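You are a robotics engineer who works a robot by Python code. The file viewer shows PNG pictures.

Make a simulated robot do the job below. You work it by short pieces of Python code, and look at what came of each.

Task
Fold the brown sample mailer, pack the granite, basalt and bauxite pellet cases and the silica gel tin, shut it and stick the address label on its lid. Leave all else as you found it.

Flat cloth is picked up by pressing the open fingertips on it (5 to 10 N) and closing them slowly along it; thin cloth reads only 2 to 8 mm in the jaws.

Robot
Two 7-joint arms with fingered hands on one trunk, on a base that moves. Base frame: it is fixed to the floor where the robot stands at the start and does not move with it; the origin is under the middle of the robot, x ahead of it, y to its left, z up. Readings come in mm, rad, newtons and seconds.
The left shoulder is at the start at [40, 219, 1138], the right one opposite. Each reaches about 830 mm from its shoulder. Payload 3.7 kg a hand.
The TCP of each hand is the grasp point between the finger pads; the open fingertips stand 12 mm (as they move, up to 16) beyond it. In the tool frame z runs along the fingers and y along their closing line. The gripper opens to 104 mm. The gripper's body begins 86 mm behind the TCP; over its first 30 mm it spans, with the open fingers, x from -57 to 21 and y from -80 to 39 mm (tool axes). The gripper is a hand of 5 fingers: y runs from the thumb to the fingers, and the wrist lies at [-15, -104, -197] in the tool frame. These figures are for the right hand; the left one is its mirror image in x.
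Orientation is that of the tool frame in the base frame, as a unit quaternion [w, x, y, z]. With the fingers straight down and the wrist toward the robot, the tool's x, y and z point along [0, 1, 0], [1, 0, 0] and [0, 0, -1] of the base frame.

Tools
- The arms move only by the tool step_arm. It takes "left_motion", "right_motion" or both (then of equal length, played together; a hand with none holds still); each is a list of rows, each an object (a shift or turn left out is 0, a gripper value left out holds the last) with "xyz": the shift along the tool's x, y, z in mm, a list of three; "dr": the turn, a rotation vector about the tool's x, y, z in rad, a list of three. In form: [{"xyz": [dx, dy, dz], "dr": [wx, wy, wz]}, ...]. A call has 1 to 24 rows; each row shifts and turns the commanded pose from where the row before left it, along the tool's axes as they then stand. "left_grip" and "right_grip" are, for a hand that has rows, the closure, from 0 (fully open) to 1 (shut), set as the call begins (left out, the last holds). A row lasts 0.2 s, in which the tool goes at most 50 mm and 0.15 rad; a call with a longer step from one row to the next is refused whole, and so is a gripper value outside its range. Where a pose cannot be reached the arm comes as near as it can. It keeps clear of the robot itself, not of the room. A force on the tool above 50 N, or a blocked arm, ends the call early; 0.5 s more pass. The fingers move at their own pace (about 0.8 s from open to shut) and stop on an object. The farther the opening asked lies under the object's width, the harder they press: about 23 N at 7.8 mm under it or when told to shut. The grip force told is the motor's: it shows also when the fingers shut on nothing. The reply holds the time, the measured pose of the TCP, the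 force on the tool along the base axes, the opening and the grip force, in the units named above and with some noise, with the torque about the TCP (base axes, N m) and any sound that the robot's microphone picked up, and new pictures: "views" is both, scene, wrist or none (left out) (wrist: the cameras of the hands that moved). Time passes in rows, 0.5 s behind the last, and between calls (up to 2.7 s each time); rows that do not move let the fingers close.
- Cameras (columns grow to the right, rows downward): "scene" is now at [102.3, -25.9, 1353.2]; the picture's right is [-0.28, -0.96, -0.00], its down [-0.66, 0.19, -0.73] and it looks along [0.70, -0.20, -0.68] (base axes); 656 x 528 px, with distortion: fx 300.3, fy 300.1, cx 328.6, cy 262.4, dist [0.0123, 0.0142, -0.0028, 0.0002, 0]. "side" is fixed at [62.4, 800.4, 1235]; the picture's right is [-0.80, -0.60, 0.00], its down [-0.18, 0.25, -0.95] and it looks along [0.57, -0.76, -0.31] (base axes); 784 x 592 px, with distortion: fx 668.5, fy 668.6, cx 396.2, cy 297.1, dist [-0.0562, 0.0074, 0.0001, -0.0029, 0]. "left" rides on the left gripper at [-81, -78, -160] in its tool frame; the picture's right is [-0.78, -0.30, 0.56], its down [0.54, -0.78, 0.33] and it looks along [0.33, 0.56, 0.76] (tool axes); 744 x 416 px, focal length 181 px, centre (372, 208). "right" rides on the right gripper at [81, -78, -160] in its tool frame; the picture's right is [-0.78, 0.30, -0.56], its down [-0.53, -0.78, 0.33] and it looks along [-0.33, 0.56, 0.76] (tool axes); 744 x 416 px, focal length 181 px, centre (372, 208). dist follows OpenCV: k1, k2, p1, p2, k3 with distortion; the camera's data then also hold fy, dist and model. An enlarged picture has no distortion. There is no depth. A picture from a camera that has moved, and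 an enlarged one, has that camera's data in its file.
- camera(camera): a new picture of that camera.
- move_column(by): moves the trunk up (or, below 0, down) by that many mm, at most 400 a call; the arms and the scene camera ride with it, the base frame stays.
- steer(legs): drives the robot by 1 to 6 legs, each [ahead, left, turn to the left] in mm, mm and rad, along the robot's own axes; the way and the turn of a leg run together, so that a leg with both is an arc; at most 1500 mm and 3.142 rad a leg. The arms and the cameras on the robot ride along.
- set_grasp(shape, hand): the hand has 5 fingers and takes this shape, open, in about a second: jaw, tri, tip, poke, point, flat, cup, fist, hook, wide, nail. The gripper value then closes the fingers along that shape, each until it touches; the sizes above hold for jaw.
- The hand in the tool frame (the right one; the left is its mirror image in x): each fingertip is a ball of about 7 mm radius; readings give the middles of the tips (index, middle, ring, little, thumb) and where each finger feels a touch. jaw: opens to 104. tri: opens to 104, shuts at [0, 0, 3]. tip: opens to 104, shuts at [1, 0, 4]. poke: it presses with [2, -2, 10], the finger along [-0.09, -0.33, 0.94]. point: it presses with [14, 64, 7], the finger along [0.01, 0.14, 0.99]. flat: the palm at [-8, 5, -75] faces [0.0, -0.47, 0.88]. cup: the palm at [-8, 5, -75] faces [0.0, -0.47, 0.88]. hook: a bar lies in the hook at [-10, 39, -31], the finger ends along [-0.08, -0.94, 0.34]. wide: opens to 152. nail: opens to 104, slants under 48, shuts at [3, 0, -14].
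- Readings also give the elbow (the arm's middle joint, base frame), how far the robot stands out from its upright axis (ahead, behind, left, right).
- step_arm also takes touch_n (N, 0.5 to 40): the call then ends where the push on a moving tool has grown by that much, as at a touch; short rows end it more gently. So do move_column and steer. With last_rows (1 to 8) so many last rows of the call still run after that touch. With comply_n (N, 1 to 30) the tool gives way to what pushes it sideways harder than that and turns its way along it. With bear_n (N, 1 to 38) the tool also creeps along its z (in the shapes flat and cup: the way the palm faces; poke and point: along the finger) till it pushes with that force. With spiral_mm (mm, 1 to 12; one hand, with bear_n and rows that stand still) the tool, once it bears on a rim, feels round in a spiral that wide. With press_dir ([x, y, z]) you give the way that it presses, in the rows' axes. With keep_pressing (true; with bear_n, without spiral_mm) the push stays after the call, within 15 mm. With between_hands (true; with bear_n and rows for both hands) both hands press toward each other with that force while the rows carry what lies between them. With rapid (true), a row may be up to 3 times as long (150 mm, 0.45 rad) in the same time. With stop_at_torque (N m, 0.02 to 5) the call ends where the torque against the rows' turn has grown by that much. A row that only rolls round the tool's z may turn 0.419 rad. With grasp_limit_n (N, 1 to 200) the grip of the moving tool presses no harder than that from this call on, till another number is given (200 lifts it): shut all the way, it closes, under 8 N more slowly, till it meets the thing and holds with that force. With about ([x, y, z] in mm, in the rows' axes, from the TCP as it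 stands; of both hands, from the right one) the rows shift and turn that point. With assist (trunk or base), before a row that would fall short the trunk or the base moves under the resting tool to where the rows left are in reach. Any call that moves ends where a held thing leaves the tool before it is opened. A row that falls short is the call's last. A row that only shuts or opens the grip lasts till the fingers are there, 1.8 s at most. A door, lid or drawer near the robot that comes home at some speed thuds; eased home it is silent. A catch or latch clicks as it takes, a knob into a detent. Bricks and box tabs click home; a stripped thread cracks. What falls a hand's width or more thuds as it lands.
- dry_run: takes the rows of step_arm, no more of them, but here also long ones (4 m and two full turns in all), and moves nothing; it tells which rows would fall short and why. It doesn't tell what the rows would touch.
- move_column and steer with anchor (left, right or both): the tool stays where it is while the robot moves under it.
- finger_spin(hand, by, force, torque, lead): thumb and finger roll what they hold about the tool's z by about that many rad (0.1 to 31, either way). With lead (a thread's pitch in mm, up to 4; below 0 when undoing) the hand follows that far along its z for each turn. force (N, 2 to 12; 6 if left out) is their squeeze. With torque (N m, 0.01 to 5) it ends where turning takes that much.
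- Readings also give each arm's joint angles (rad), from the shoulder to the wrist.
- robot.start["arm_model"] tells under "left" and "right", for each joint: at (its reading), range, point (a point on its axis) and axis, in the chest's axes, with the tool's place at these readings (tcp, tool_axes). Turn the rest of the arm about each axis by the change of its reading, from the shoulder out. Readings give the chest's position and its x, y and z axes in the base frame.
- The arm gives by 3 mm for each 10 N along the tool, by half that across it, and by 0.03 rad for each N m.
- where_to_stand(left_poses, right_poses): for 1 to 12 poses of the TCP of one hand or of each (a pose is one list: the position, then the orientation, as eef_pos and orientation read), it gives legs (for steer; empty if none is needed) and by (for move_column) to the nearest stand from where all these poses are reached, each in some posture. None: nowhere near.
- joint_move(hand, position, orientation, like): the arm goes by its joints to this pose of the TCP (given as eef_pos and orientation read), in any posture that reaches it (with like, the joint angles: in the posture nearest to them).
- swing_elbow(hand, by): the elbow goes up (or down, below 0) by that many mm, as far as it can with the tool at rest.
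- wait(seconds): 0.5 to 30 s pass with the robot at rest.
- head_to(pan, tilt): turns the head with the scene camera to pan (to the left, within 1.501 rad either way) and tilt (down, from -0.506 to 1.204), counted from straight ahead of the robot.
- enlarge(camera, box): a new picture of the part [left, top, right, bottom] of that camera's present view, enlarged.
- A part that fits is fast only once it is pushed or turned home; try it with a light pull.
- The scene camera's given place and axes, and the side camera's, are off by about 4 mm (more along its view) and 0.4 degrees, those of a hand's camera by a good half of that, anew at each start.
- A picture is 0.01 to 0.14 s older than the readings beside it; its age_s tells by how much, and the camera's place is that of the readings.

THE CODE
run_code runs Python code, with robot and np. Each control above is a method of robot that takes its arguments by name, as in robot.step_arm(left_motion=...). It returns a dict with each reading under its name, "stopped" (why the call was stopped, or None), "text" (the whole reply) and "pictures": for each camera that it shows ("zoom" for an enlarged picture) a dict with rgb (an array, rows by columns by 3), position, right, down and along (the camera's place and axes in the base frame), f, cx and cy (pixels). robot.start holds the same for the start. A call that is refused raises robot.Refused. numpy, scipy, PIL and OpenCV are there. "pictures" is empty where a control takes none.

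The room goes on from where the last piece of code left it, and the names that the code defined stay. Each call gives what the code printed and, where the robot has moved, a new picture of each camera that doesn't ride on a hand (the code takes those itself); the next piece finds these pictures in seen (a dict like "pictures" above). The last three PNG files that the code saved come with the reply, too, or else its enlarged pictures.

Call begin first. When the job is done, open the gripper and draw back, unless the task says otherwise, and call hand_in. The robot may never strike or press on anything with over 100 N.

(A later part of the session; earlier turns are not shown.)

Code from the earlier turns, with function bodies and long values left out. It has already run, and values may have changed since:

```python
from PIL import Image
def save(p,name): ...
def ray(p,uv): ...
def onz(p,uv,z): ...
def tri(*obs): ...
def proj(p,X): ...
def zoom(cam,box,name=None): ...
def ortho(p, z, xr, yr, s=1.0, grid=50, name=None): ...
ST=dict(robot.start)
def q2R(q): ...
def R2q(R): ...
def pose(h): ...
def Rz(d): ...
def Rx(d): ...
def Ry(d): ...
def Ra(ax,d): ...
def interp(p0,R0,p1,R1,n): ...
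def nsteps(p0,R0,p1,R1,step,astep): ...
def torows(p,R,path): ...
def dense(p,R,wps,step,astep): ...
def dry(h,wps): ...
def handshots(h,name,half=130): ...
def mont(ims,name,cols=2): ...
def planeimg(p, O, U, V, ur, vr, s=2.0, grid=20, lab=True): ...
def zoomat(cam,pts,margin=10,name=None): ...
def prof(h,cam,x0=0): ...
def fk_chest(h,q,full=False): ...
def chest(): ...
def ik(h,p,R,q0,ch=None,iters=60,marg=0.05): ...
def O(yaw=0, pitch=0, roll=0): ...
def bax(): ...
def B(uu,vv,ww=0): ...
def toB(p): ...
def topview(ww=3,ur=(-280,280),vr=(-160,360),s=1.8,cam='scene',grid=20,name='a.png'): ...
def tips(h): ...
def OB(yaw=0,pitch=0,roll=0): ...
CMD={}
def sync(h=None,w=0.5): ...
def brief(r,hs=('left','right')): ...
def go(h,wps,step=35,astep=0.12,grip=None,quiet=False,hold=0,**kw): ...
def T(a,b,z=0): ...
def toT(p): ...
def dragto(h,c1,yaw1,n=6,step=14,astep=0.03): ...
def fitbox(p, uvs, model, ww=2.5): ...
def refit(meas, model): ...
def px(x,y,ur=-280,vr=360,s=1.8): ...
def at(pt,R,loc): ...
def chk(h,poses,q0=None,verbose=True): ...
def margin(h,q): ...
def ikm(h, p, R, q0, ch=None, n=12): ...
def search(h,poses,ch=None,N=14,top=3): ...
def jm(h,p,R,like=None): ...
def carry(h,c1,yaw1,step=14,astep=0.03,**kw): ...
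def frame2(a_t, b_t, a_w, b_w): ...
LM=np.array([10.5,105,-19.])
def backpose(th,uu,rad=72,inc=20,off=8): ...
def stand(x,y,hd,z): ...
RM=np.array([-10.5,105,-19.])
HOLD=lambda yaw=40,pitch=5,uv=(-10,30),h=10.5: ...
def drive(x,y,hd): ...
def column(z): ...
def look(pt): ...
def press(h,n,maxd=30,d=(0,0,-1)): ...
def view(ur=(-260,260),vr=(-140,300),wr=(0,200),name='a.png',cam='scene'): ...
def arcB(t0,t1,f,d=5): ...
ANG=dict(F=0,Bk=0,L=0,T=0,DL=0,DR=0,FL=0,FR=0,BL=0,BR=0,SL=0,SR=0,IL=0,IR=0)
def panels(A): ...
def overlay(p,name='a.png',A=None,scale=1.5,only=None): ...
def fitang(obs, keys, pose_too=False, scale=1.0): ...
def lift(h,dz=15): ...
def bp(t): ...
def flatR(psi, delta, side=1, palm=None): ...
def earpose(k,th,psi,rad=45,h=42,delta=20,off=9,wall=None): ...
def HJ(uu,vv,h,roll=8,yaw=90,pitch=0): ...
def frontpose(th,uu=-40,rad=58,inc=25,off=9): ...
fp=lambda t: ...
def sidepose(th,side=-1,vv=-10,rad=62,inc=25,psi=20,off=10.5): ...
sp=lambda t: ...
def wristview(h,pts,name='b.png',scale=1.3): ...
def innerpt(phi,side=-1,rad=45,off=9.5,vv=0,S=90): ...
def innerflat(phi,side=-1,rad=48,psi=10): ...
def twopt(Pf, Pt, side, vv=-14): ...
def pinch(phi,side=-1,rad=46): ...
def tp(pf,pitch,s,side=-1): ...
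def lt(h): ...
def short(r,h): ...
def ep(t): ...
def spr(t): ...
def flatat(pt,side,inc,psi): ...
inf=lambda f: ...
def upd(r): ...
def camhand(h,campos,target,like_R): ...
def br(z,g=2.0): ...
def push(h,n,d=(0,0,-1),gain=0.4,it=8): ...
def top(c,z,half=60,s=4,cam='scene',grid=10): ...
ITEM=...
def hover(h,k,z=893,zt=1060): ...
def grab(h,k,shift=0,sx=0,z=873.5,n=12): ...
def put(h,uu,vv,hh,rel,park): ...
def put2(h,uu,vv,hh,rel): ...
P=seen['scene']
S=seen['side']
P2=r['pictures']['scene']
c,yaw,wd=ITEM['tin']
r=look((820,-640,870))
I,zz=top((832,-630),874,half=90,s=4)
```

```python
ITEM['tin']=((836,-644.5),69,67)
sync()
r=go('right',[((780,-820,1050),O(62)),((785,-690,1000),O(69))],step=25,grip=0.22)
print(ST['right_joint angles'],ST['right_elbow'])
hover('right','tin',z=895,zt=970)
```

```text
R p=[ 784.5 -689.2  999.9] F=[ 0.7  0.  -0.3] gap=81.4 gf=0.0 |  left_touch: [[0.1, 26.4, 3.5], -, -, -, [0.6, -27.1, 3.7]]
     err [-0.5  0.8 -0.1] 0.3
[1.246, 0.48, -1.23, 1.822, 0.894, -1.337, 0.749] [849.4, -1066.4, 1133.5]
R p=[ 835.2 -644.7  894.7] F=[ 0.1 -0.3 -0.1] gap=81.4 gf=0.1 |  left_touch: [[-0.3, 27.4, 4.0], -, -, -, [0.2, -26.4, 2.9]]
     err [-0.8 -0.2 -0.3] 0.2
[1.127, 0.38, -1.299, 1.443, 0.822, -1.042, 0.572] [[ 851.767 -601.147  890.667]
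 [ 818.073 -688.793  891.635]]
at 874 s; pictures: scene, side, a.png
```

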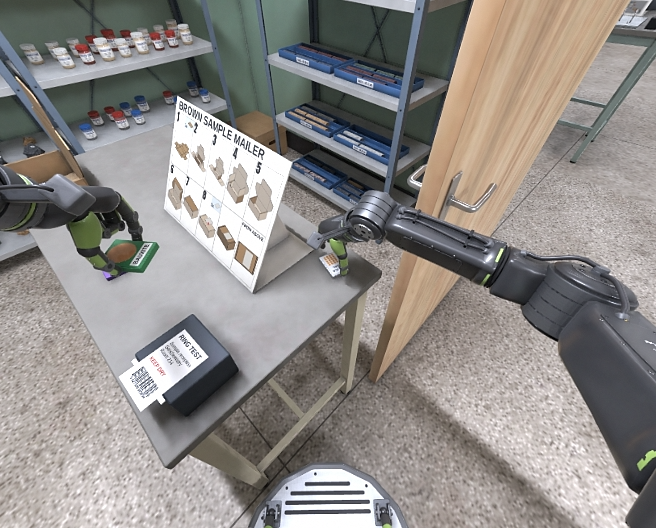

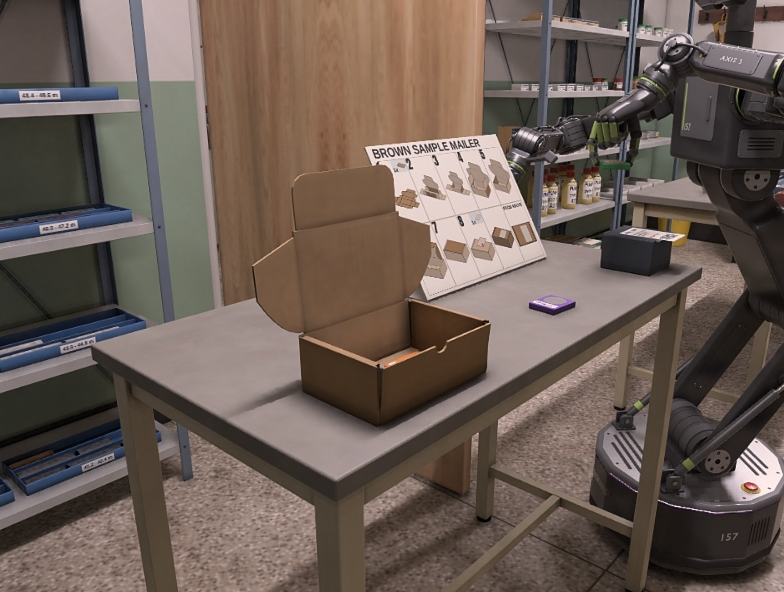

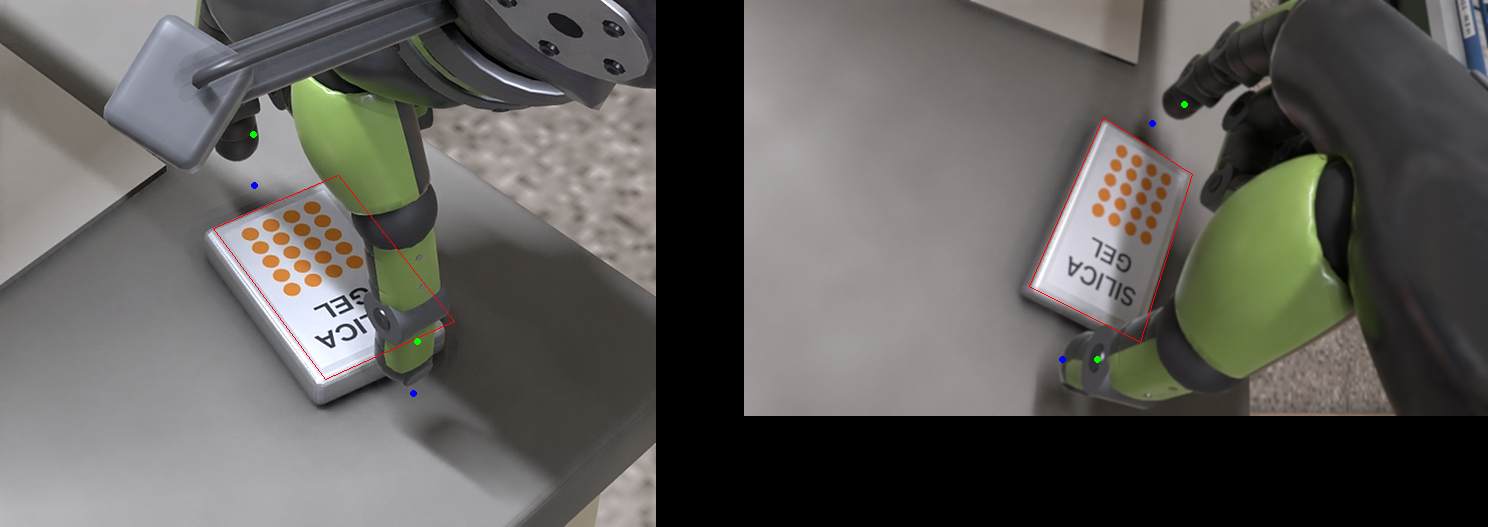

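```python
r=grab('right','tin',0,0)
```

```text
R p=[ 836.1 -646.6  874.8] F=[ 0.5 -1.1  0.4] gap=81.4 gf=0.1 |  left_touch: [[0.3, 27.0, 3.7], -, -, -, [0.0, -26.9, 2.4]]
     err [ 0.1 -2.1  1.3] 0.2
R p=[ 836.4 -646.7  875. ] F=[-0.5  0.   0.6] gap=65.7 gf=11.9 |  left_mean force: [0.02, 0.23, -0.42] / left_touch: [[-0.5, 27.6, 3.7], -, -, -, [0.0, -26.3, 2.7]] / right_mean force: [0.05, -0.04, 0.41] / right_touch: [[1.1, 35.1, 4.0], -, -, -, [0.0, -35.2, 2.9]]
     err [ 0.4 -2.2  1.5] 0.2
R p=[ 834.6 -645.2  905.3] F=[-0.2 -0.1 -0.2] gap=65.7 gf=12.8 |  left_touch: [[0.5, 27.1, 4.1], -, -, -, [-0.1, -27.0, 3.2]] / right_touch: [[0.8, 35.3, 3.8], -, -, -, [0.4, -35.2, 2.8]]
     err [-1.4 -0.7  1.8] 0.2
at 881 s; pictures: scene, side, a.png
```

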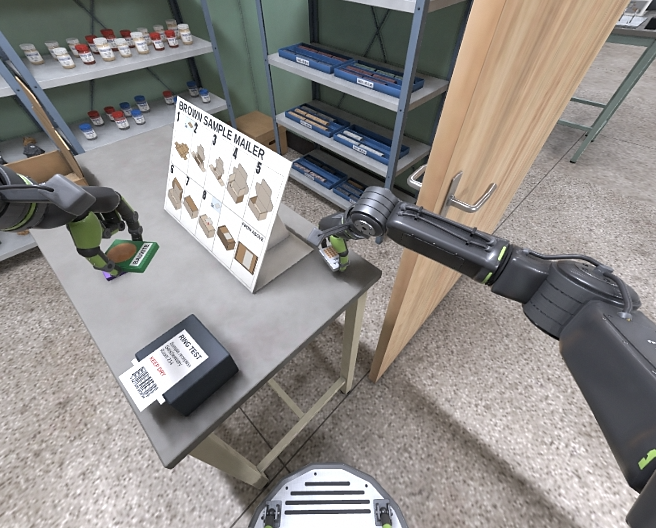

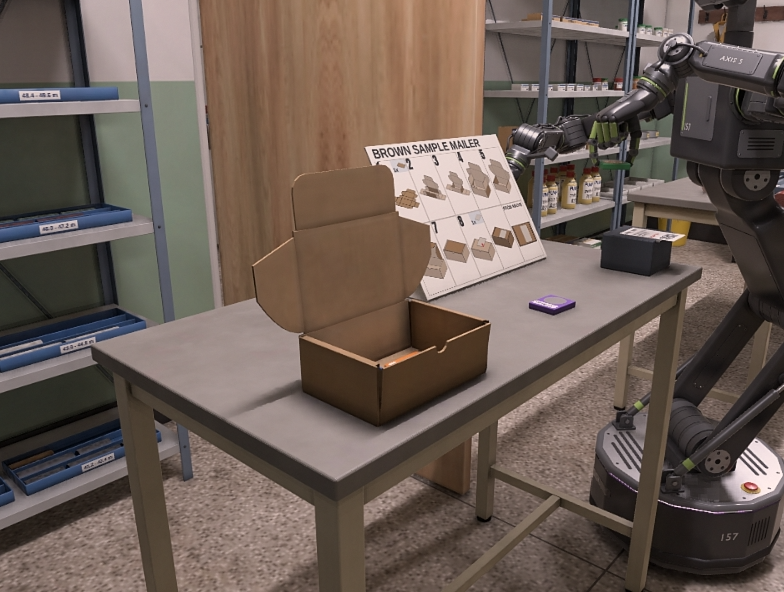

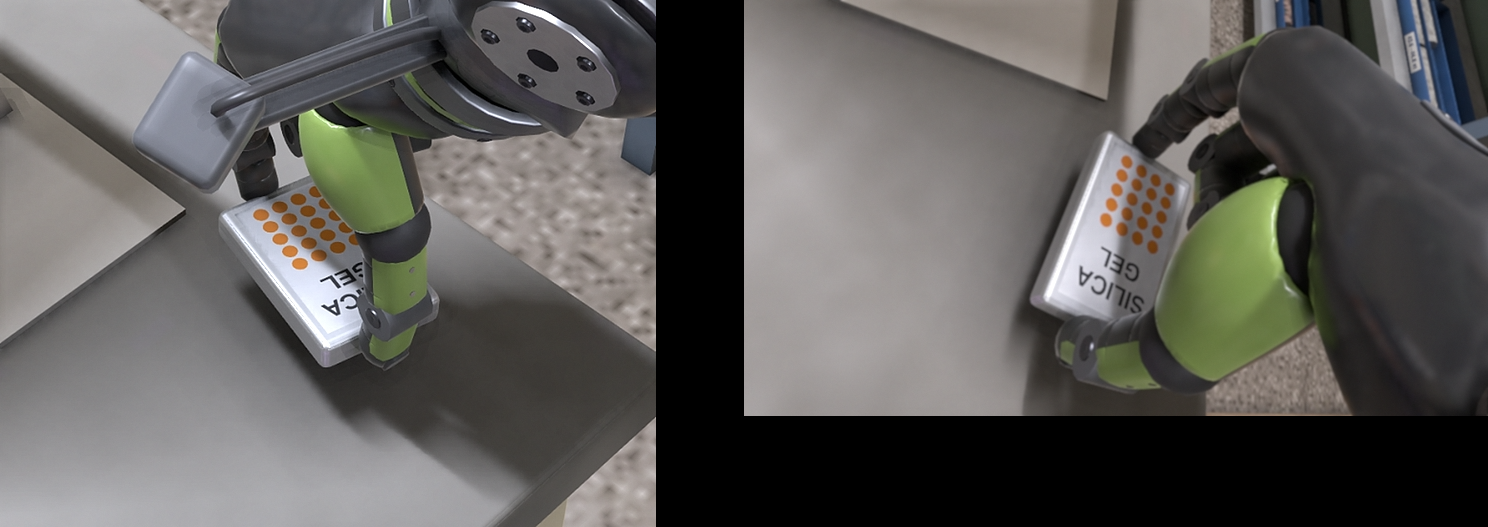

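```python
r=go('right',[((830,-655,950),O(69)),((785,-695,1000),O(69)),((780,-820,1050),O(62)),((810,-880,1090),O(58))],step=18,astep=0.05)
zs=[zoomat(cam,[pose('right')[0]+[a,b,c] for a in(-55,55) for b in(-55,55) for c in(-25,40)],3) for cam in('side','right')]
mont([Image.fromarray(z['rgb']) for z in zs],'a.png')
```

```text
R p=[ 811.2 -882.6 1092.1] F=[0.1 0.2 0. ] gap=65.7 gf=11.7 |  left_touch: [[-0.6, 26.8, 3.1], -, -, -, [0.5, -27.3, 2.0]] / right_touch: [[0.4, 35.1, 3.9], -, -, -, [-0.1, -35.5, 2.4]]
     err [ 1.2 -2.6  2.1] 0.5
at 885 s; pictures: scene, side, a.png
```

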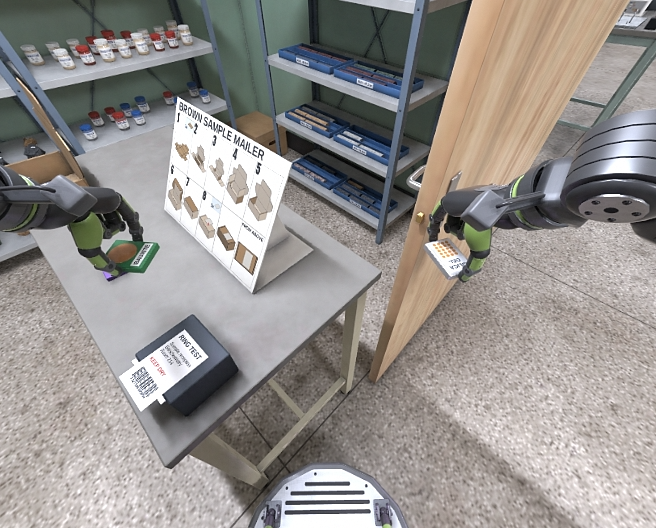

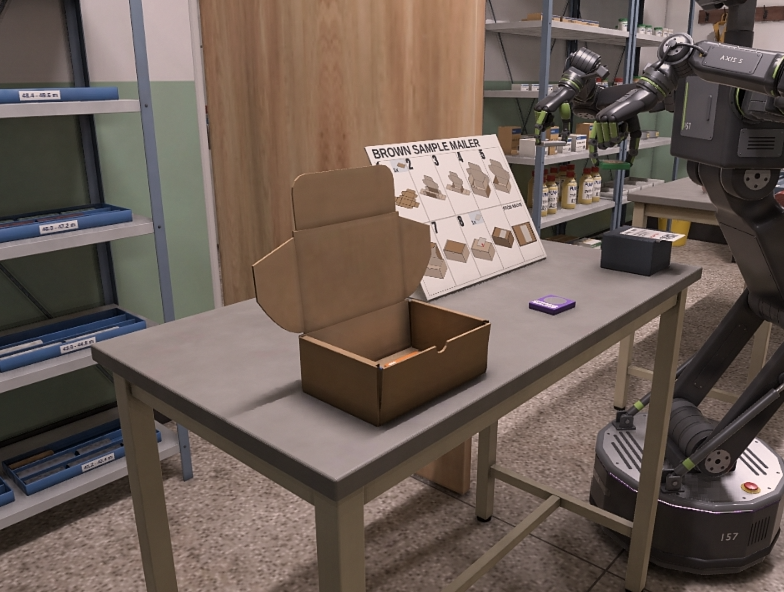

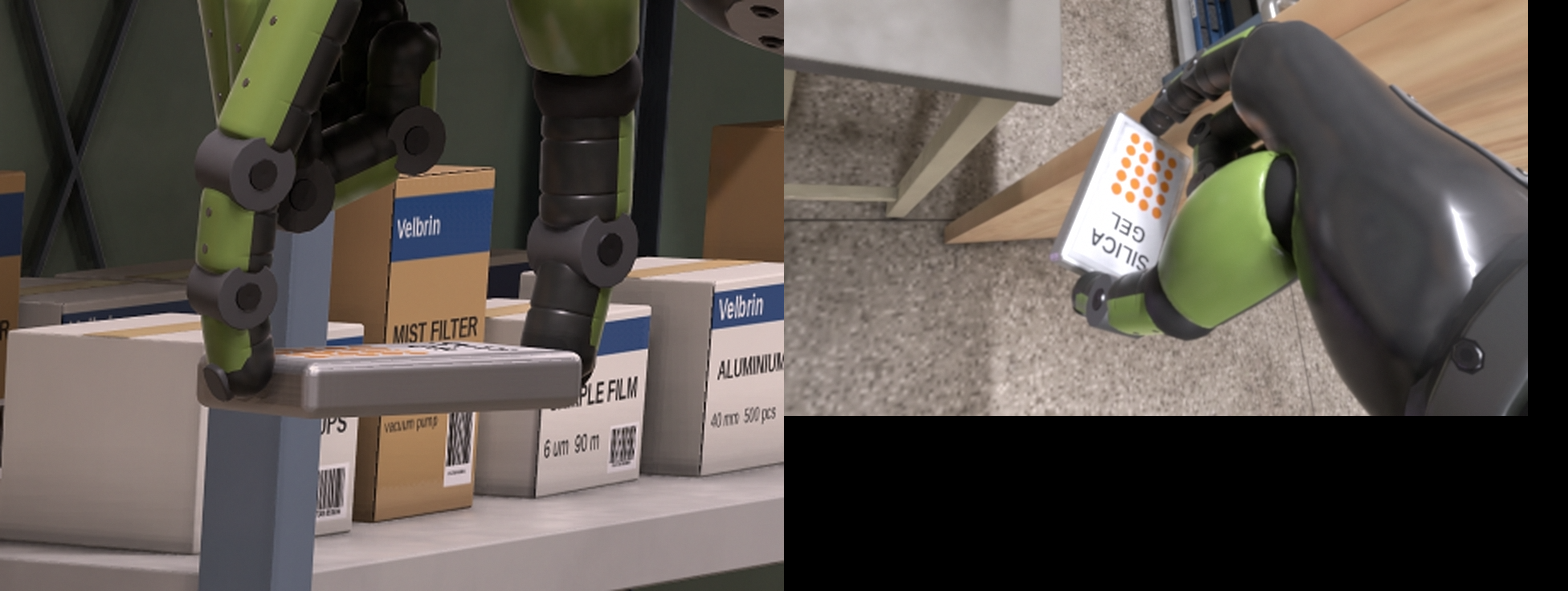

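```python
h='right'
r=go(h,[((740,-780,1020),O(55)),((690,-648,950),O(55)),((690,-648,895),O(55))],step=18,astep=0.05,quiet=True); sync(h)
r=go(h,[((690,-648,869),O(55))],step=2,touch_n=2)
r=go(h,[(None,None)],grip=0.28,hold=1,quiet=True); sync(h)
p,R=CMD[h]
r=go(h,[((p[0],p[1],870.5),R)],step=1,touch_n=2)
print(tips(h)[[0,4]])
```

```text
R p=[ 689.2 -647.8  874.2] F=[ 0.5 -0.3  1.4] gap=65.6 gf=11.8 |  left_touch: [[-0.2, 26.5, 4.4], -, -, -, [0.0, -26.6, 2.7]] / right_touch: [[-0.3, 34.8, 3.5], -, -, -, [-1.3, -35.5, 3.6]] / stopped in row 14 (right hand): the force on the tool changed by as much as was asked; the commanded pose now lies on the row's line, as far along as the tool got
     err [-0.8  0.2  5.2] 0.3
R p=[ 687.6 -648.7  871.7] F=[0.2 0.2 0.6] gap=75.8 gf=0.1 |  left_touch: [[0.0, 27.7, 3.8], -, -, -, [0.4, -25.8, 3.0]] / right_touch: [[3.3, 48.4, 10.8], -, -, -, -]
     err [-0.5 -0.8  1.2] 0.0
[[ 712.877 -613.166  867.983]
 [ 662.371 -685.721  868.714]]
at 897 s; pictures: scene, side
```

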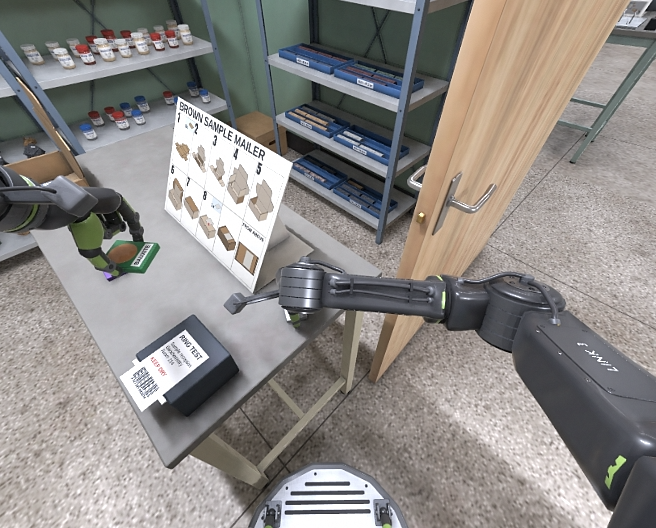

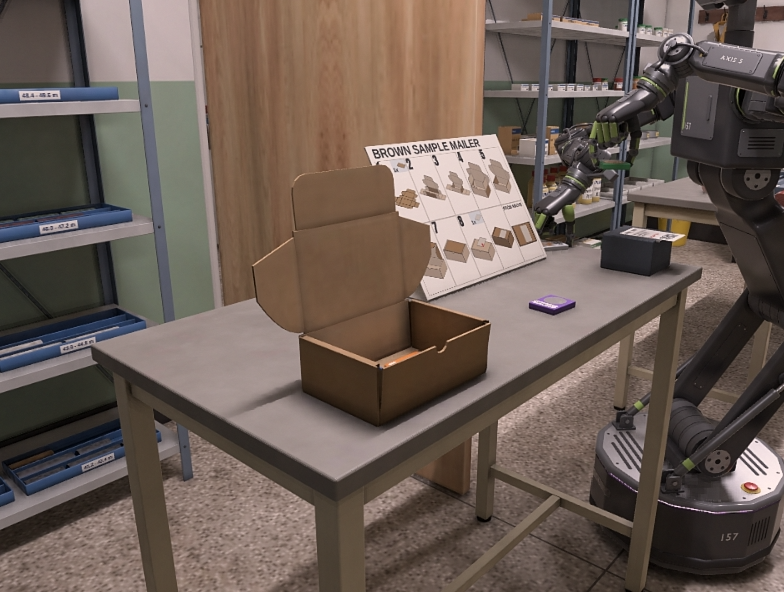

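```python
p,R=CMD[h]
r=go(h,[(p+[0,0,0.7],R)],grip=0.8,hold=4,grasp_limit_n=13)
p,R=CMD[h]
r=go(h,[(p+[0,0,40],R)],step=6,quiet=True)
r=go(h,[((700,-680,980),O(55)),((740,-780,1030),O(55)),((810,-880,1090),O(58))],step=18,astep=0.05)
zs=[zoomat('side',[pose(k)[0]+[a,b,c] for a in(-55,55) for b in(-55,55) for c in(-25,40)],3) for k in('left','right')]
mont([Image.fromarray(z['rgb']) for z in zs],'a.png')
```

```text
R p=[ 687.7 -648.5  872. ] F=[ 0.  -0.9  0.3] gap=63.8 gf=12.9 |  left_mean force: [0.15, -0.29, -0.15] / left_touch: [[-0.3, 26.9, 3.6], -, -, -, [-0.1, -27.4, 2.9]] / right_mean force: [0.28, 0.08, 0.74] / right_touch: [[-0.1, 35.6, 5.5], -, -, -, [-0.6, -34.8, 3.4]]
     err [-0.4 -0.6  0.8] 0.0
R p=[ 811.9 -881.2 1089.8] F=[-1.  -0.1 -0.4] gap=63.6 gf=13.0 |  left_touch: [[-0.7, 26.2, 4.5], -, -, -, [0.1, -26.9, 3.4]] / right_touch: [[-0.4, 33.5, 3.6], -, -, -, [1.6, -34.8, 3.2]]
     err [ 1.9 -1.2 -0.2] 0.2
at 906 s; pictures: scene, side, a.png
```

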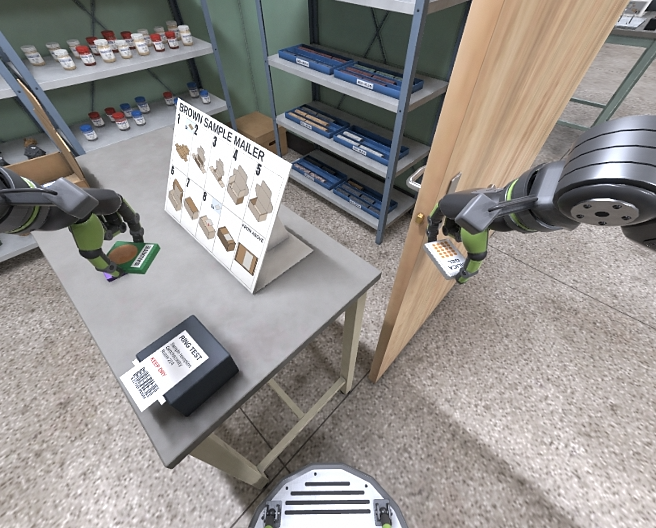

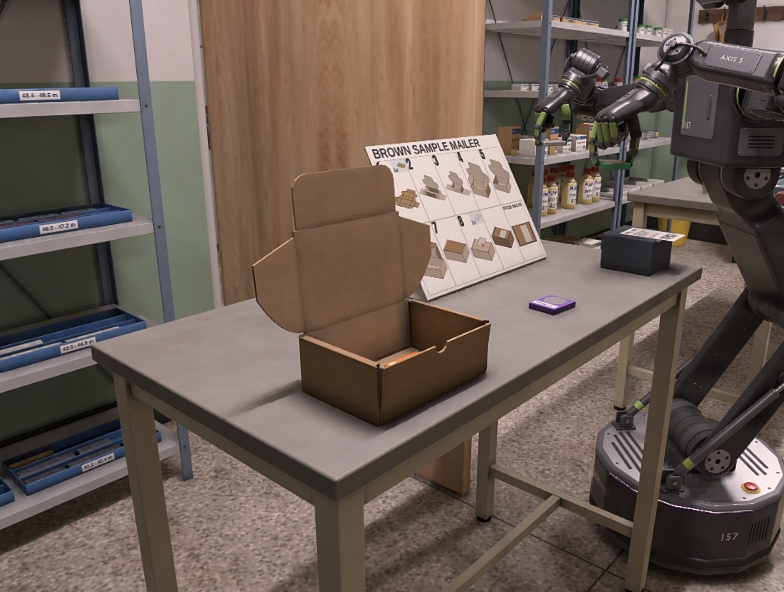

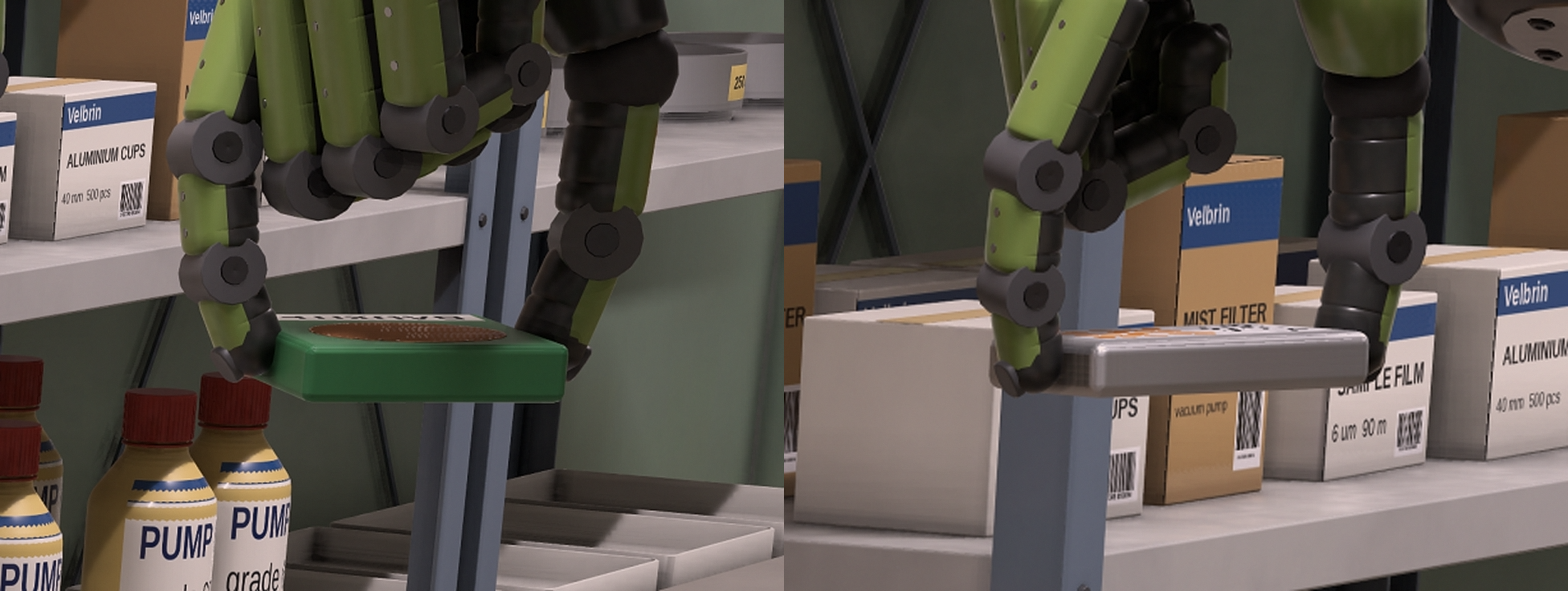

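```python
r=drive(120,-1010,-5.5)
r=drive(30,-900,-5.5)
r=drive(10,-450,-5.5)
r=drive(28,175,-5.5)
look(B(0,0,30))
z=view((-190,190),(-90,140),(0,280),None); overlay(z,'a.png')
```

```text
L p=[ 558.7 -766.4 1092.1] F=[ 0.5 -0.3 -0.2] gap=46.6 gf=11.5 | R p=[  500.2 -1242.8  1088.5] F=[ 0.2 -0.2 -0.8] gap=64.2 gf=12.4 |  left_touch: [[0.4, 27.0, 3.9], -, -, -, [0.0, -26.5, 2.8]] / right_touch: [[0.2, 35.3, 4.0], -, -, -, [0.0, -34.8, 3.0]]
[115.8, -1015.9, -0.107] [117.7, -1017.3, 1216.0] [465.0, 303.0, 595.0, 557.0]
L p=[ 468.4 -645.5 1090.3] F=[ 0.6  0.6 -0.1] gap=46.6 gf=11.9 | R p=[  417.2 -1120.   1088.8] F=[ 0.3 -0.2 -1.2] gap=63.8 gf=13.0 |  left_touch: [[-0.9, 26.9, 4.6], -, -, -, [0.5, -27.5, 2.5]] / right_touch: [[-0.1, 35.0, 4.5], -, -, -, [-1.4, -35.1, 2.7]]
[29.9, -902.4, -0.093] [30.4, -900.8, 1216.2] [466.0, 303.0, 595.0, 556.0]
L p=[ 451.5 -185.6 1091.2] F=[-1.3  0.2 -0.1] gap=46.6 gf=11.7 | R p=[ 397.  -660.  1088.9] F=[-0.8  0.3 -0.6] gap=64.7 gf=12.8 |  left_touch: [[0.2, 27.4, 3.3], -, -, -, [0.4, -27.4, 3.5]] / right_touch: [[0.6, 35.0, 3.7], -, -, -, [-0.8, -34.9, 3.4]]
[9.5, -437.7, -0.101] [12.0, -437.1, 1216.1] [465.0, 303.0, 596.0, 555.0]
L p=[ 468.4  430.1 1091.3] F=[-0.7 -0.8 -0.6] gap=46.6 gf=12.3 | R p=[ 413.1  -44.2 1088.1] F=[-0.6 -0.1 -0.9] gap=64.2 gf=12.8 |  left_touch: [[0.4, 27.1, 3.7], -, -, -, [0.2, -26.9, 2.5]] / right_touch: [[0.3, 35.3, 4.0], -, -, -, [-1.1, -34.5, 2.9]]
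[24.1, 178.6, -0.1] [28.7, 177.6, 1216.7] [465.0, 303.0, 594.0, 558.0]
at 922 s; pictures: scene, side, a.png
```

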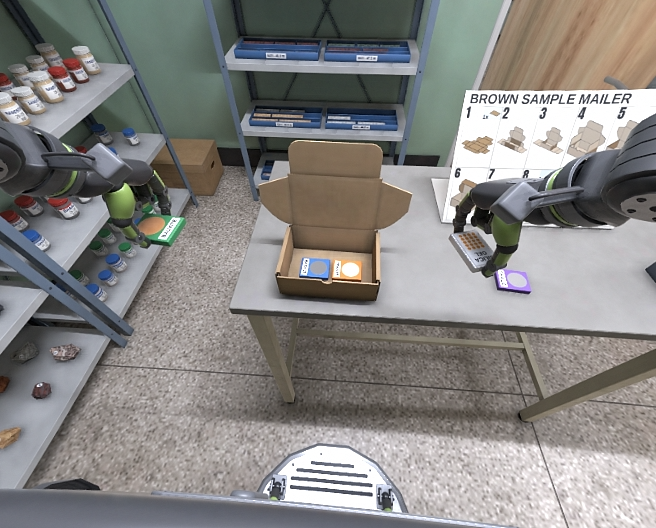

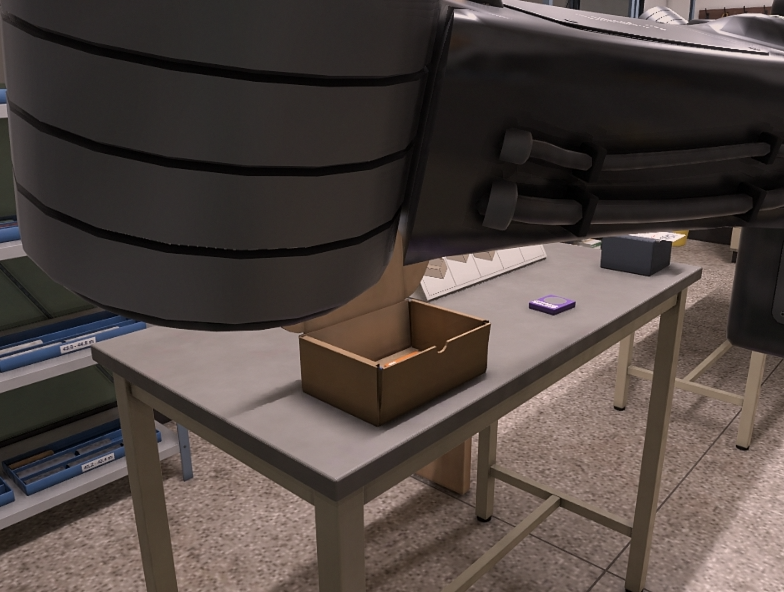

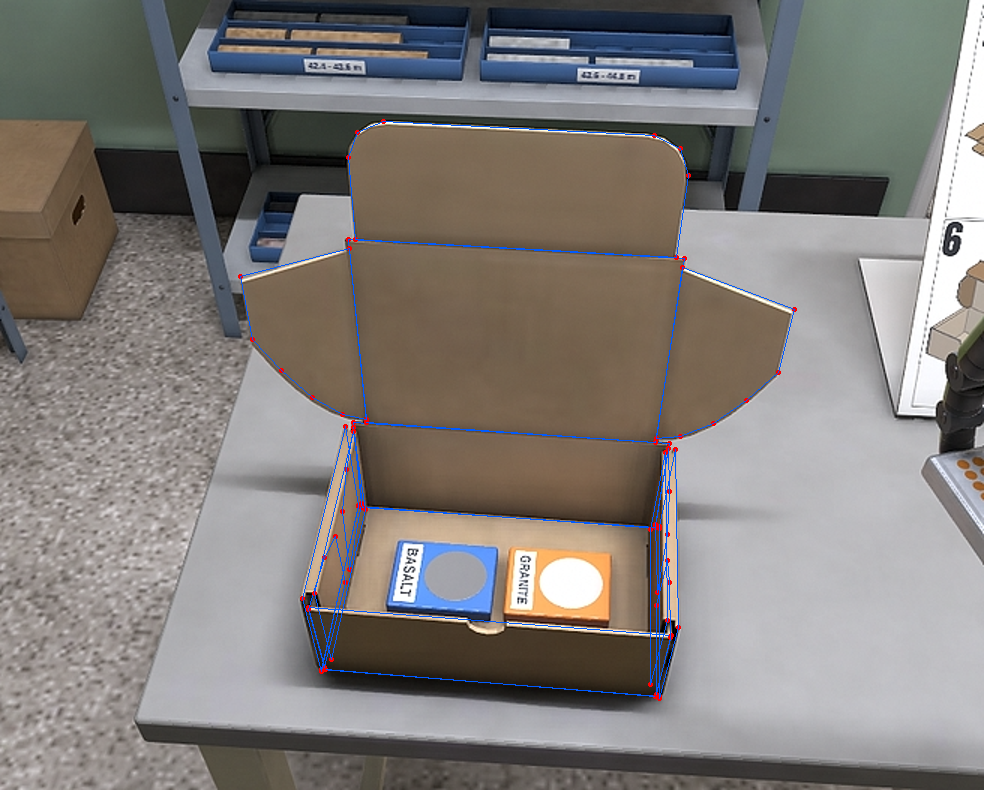

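```python
r=go('right',[(B(260,-60,220),OB(10))],step=25,astep=0.06,quiet=True)
r=put('left',39,6,28,0.4,None)
if not r['stopped']: put2('left',39,6,28,0.41)
```

```text
L p=[542.2 126.4 908.5] F=[ 0.3 -0.5 -0.1] gap=46.5 gf=11.6 |  left_touch: [[0.1, 26.8, 4.9], -, -, -, [-0.3, -27.1, 2.5]] / right_touch: [[0.0, 35.0, 4.3], -, -, -, [-0.1, -35.0, 3.7]]
     err [ 0.4  1.8 -1.5] 0.1
L p=[542.8 128.3 887.9] F=[0.3 0.2 0.9] gap=46.7 gf=11.9 |  left_touch: [[-0.4, 27.2, 3.9], -, -, -, [-0.9, -27.2, 2.9]] / right_touch: [[0.1, 35.5, 4.1], -, -, -, [0.5, -35.1, 3.3]] / stopped in row 11 (left hand): the force on the tool changed by as much as was asked; the commanded pose now lies on the row's line, as far along as the tool got
     err [1.  3.7 5.9] 0.2
height [35.189  6.53  27.9  ]
at 942 s; pictures: scene, side, b.png, a.png
```

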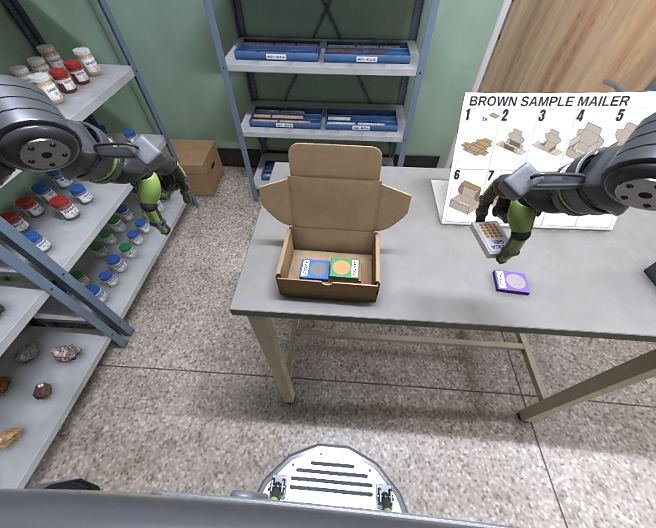

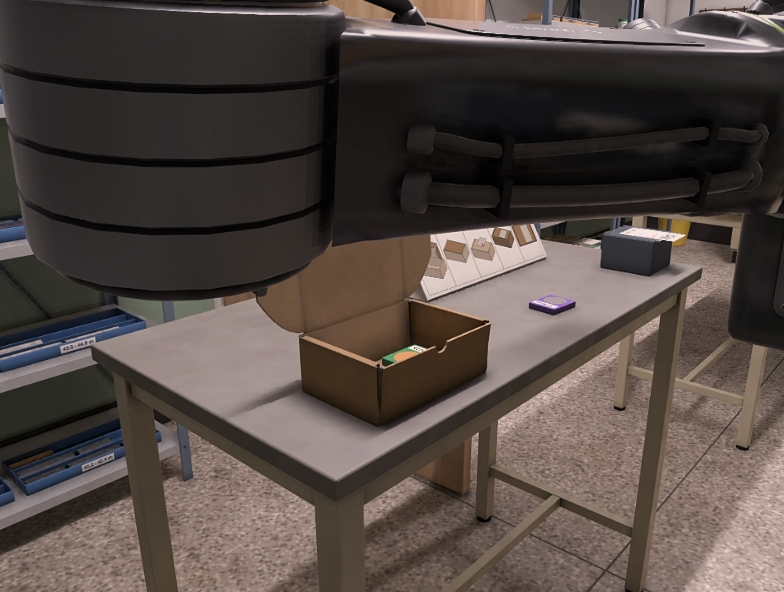

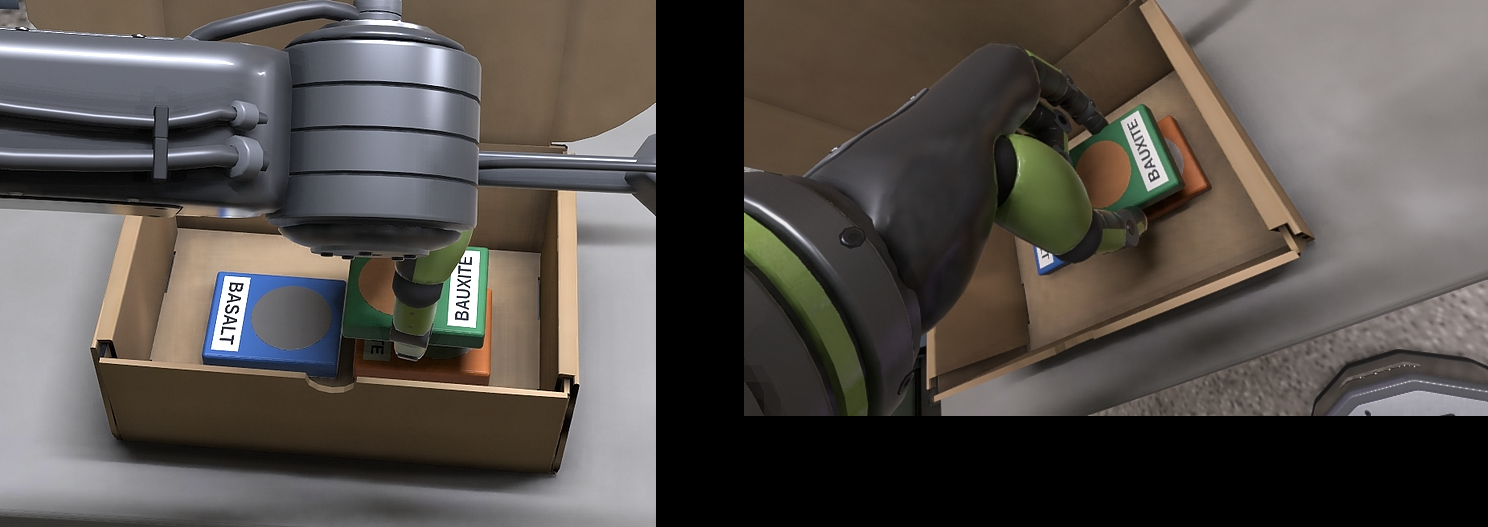

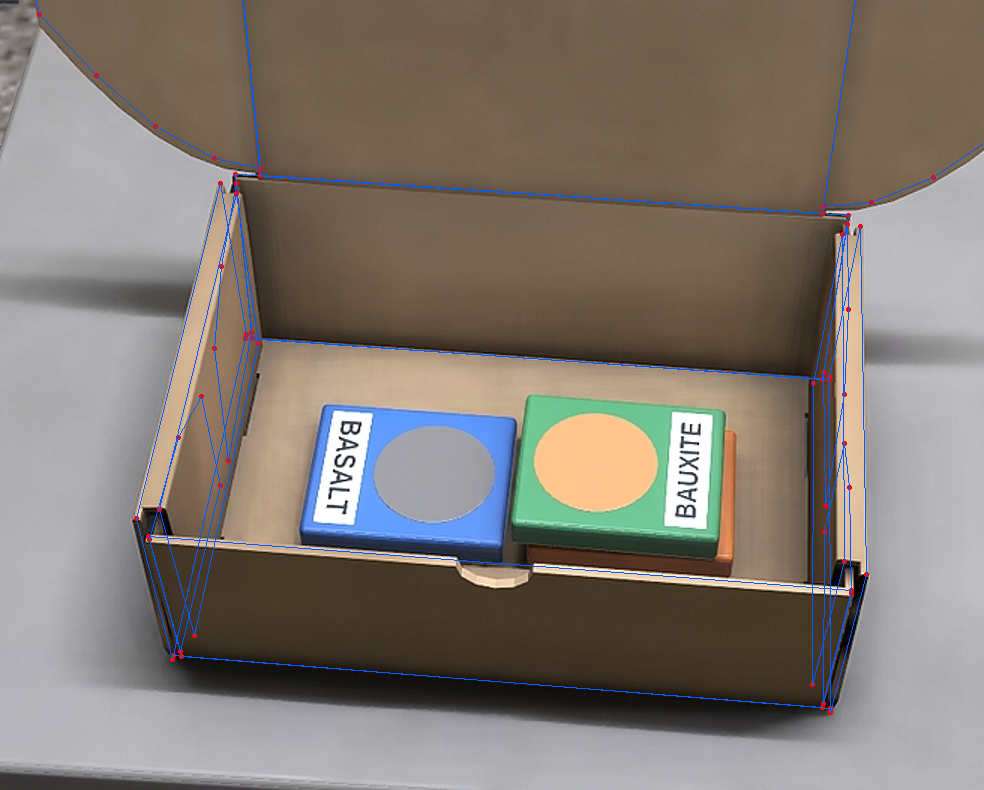

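```python
r=put('right',-35,3,26,0.4,None)
if not r['stopped']: put2('right',-35,3,26,0.28)
```

```text
R p=[548.3 198.1 907.1] F=[ 0.8  0.1 -1. ] gap=63.8 gf=13.1 |  right_touch: [[-0.6, 34.5, 3.8], -, -, -, [0.1, -35.6, 3.2]]
     err [ 1.1 -0.3 -0.9] 0.4
R p=[547.8 197.5 885.6] F=[-0.3 -0.6  0.6] gap=63.6 gf=13.0 |  right_touch: [[0.1, 35.1, 3.6], -, -, -, [0.5, -35.2, 2.7]] / stopped in row 12 (right hand): the force on the tool changed by as much as was asked; the commanded pose now lies on the row's line, as far along as the tool got
     err [ 0.6 -0.9  5.6] 0.3
height [-34.135   3.726  25.6  ]
at 961 s; pictures: scene, side, b.png, a.png
```

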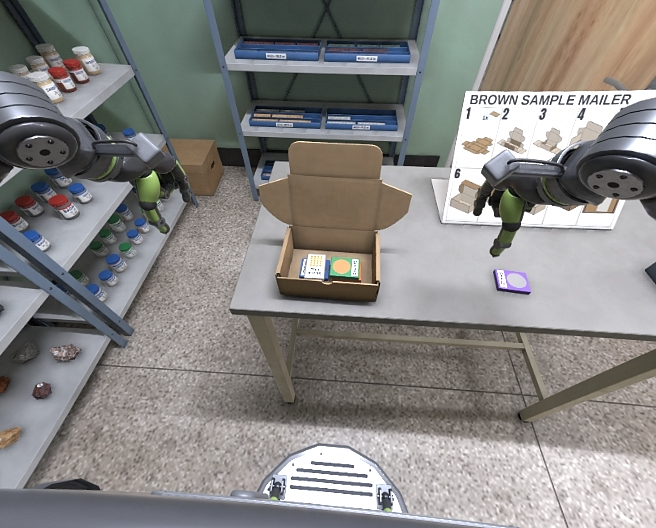

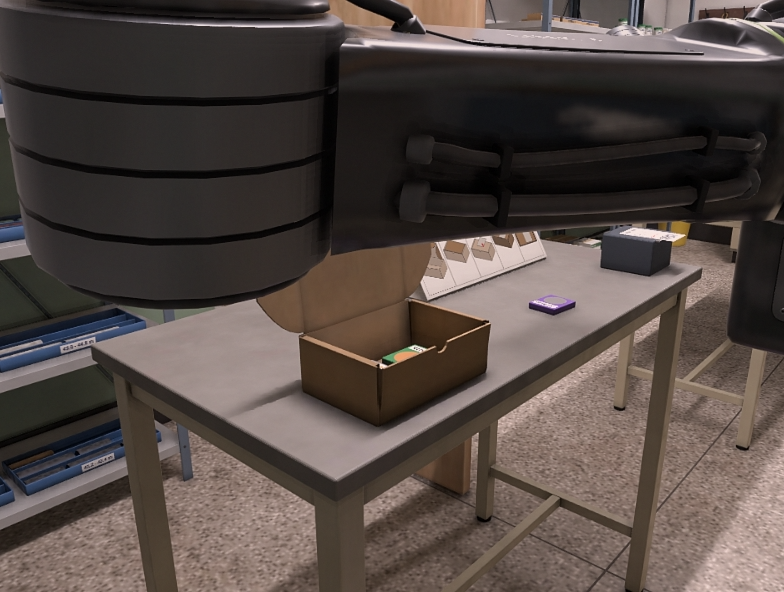

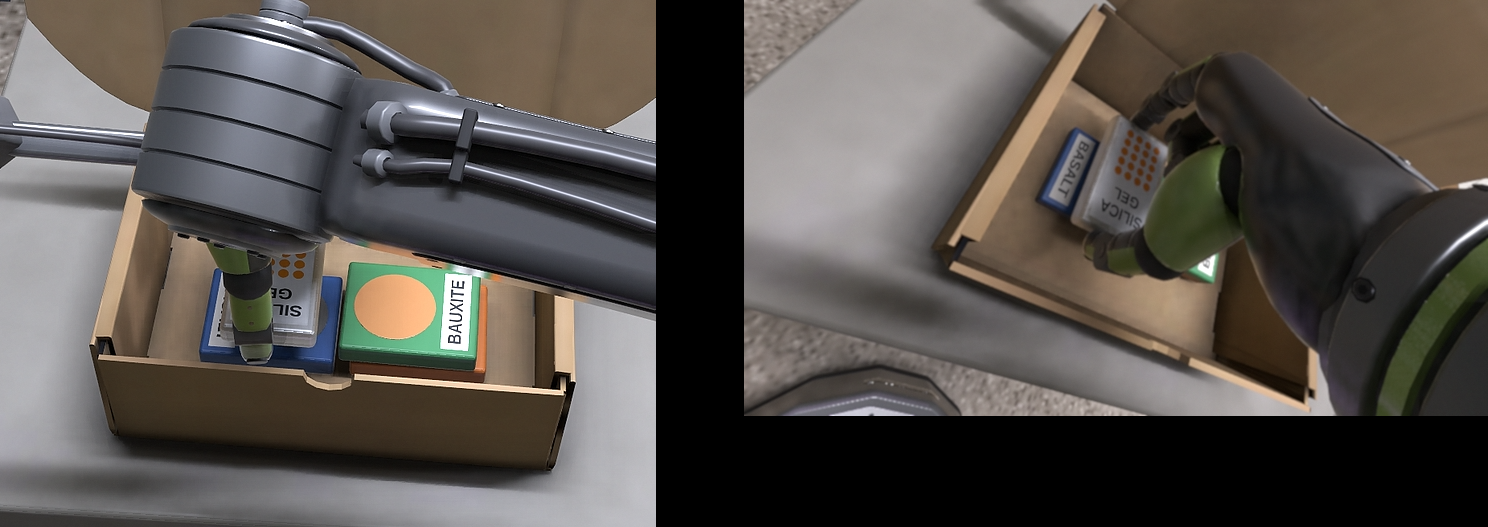

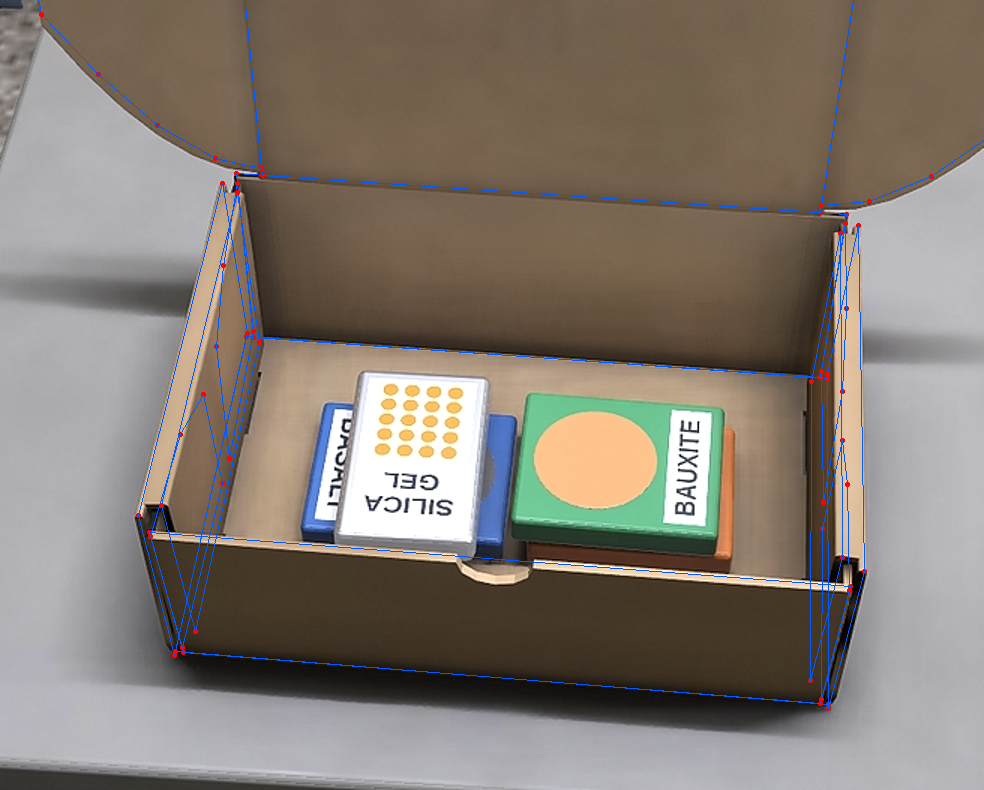

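```python
r=go('left',[(B(-300,-60,230),OB(-15))],step=30,quiet=True)
r=go('right',[(B(260,-70,220),OB(25))],step=30,quiet=True)
r=drive(100,185,-5.5)
look(B(0,30,100))
upd(robot.set_grasp(shape='flat',hand='left')); upd(robot.set_grasp(shape='jaw',hand='right')); sync()
r=go('right',[(None,None)],grip=1.0,hold=4,grasp_limit_n=200,quiet=True)
r=go('left',[(None,None)],grip=0.0,hold=1,grasp_limit_n=200,quiet=True)
u,v,w=bax()
def flappose(k,th,psi,rad=47,s=78,delta=20,off=9,L=None):
    A=dict(ANG); A[k]=th
    if L is not None: A['L']=L
    o,e,n,t=panels(A)['_'+k]; left=k[1]=='L'
    return at(o+rad*e+s*t-off*n,flatR(psi,delta,1 if left else -1),LM if left else RM)
def psiof(th): return float(np.interp(th,[-30,0,45,90,130],[5,5,25,50,55]))
PP=[flappose('DL',-20,5,rad=130,off=0),flappose('DL',-20,5)]+[flappose('DL',t,psiof(t)) for t in(0,45,90,130)]
print(chk('left',PP))
res=search('left',PP)
print(chk('right',[HJ(130,-30,160,8,70),HJ(35,8,120,8,70),HJ(35,8,38,8,70)]))
print(tips('left')-pose('left')[0], ST['left_fingertips'],ST['right_fingertips'])
```

```text
L p=[ 589.5  473.6 1091.5] F=[-0.6  0.2  0.6] gap=65.2 gf=0.0 | R p=[ 520.2  -80.7 1080.8] F=[ 0.3 -0.6 -0.3] gap=74.1 gf=0.0 |  
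[107.2, 187.7, -0.098] [108.9, 185.1, 1217.8] [508.0, 301.0, 596.0, 576.0]
[ 610.  427. 1043.] e=0.001 [ 1.28  0.77 -1.37  0.62  2.61 -1.84 -0.2 ] elbow [ 418.  585. 1151.]
[ 581.  349. 1045.] e=0.000 [ 1.22  0.88 -1.35  1.1   2.63 -1.51 -0.04] elbow [ 394.  613. 1147.]
[ 567.  357. 1046.] e=0.000 [ 1.21  0.94 -1.35  1.18  2.64 -1.49 -0.04] elbow [ 381.  627. 1149.]
[ 513.  322. 1050.] e=0.000 [ 1.07  1.29 -1.34  1.81  2.67 -0.86  0.11] elbow [ 292.  690. 1169.]
[ 484.  251. 1051.] e=0.000 [ 1.79  1.32 -2.28  2.34  2.28  0.1   0.66] elbow [ 291.  695. 1224.]
[ 487.  209. 1051.] e=0.000 [ 1.91  1.05 -2.48  2.41  2.5   0.48  0.58] elbow [ 356.  654. 1259.]
[ 1.915  1.05  -2.478  2.409  2.495  0.476  0.582]
  m=0.10 [ 1.5   0.75 -2.04  0.62 -0.05  1.79  2.77] -> [ 1.02  1.22 -1.45  2.41  0.21 -0.37  2.66] elbow [ 429.  580. 1190.]
  m=0.10 [ 1.21  0.75 -1.14  0.62  2.45 -1.87 -0.15] -> [ 0.25  0.99 -0.56  2.41  0.82 -0.6   1.85] elbow [ 417.  582. 1138.]
[ 496.   38. 1020.] e=0.000 [ 1.17  0.86 -1.06  1.98  1.61 -1.28 -0.13] elbow [ 308. -281. 1141.]
[544. 128. 980.] e=0.000 [ 1.17  0.54 -1.17  1.76  1.44 -1.22 -0.07] elbow [ 370. -207. 1117.]
[544. 128. 898.] e=0.000 [ 1.04  0.54 -1.24  1.68  1.34 -1.08 -0.16] elbow [ 355. -203. 1081.]
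[ 1.037  0.536 -1.237  1.685  1.344 -1.082 -0.158]
[[ 85.082 -46.079  24.905]
 [102.55  -28.693  19.411]
 [102.591  -3.957  24.407]
 [ 90.662  23.668  36.69 ]
 [ 37.031 -58.771  47.951]] [[-12.1, 96.0, -24.9], [10.4, 106.0, -19.3], [33.5, 97.1, -24.2], [55.0, 76.0, -36.4], [-41.2, 55.8, -48.1]] [[6.2, 4.6, 4.4], [-11.3, 1.1, 2.8], [-27.2, 3.9, -0.2], [-43.2, 5.8, -12.0], [-0.7, -2.4, 0.9]]
at 976 s; pictures: scene, side
```

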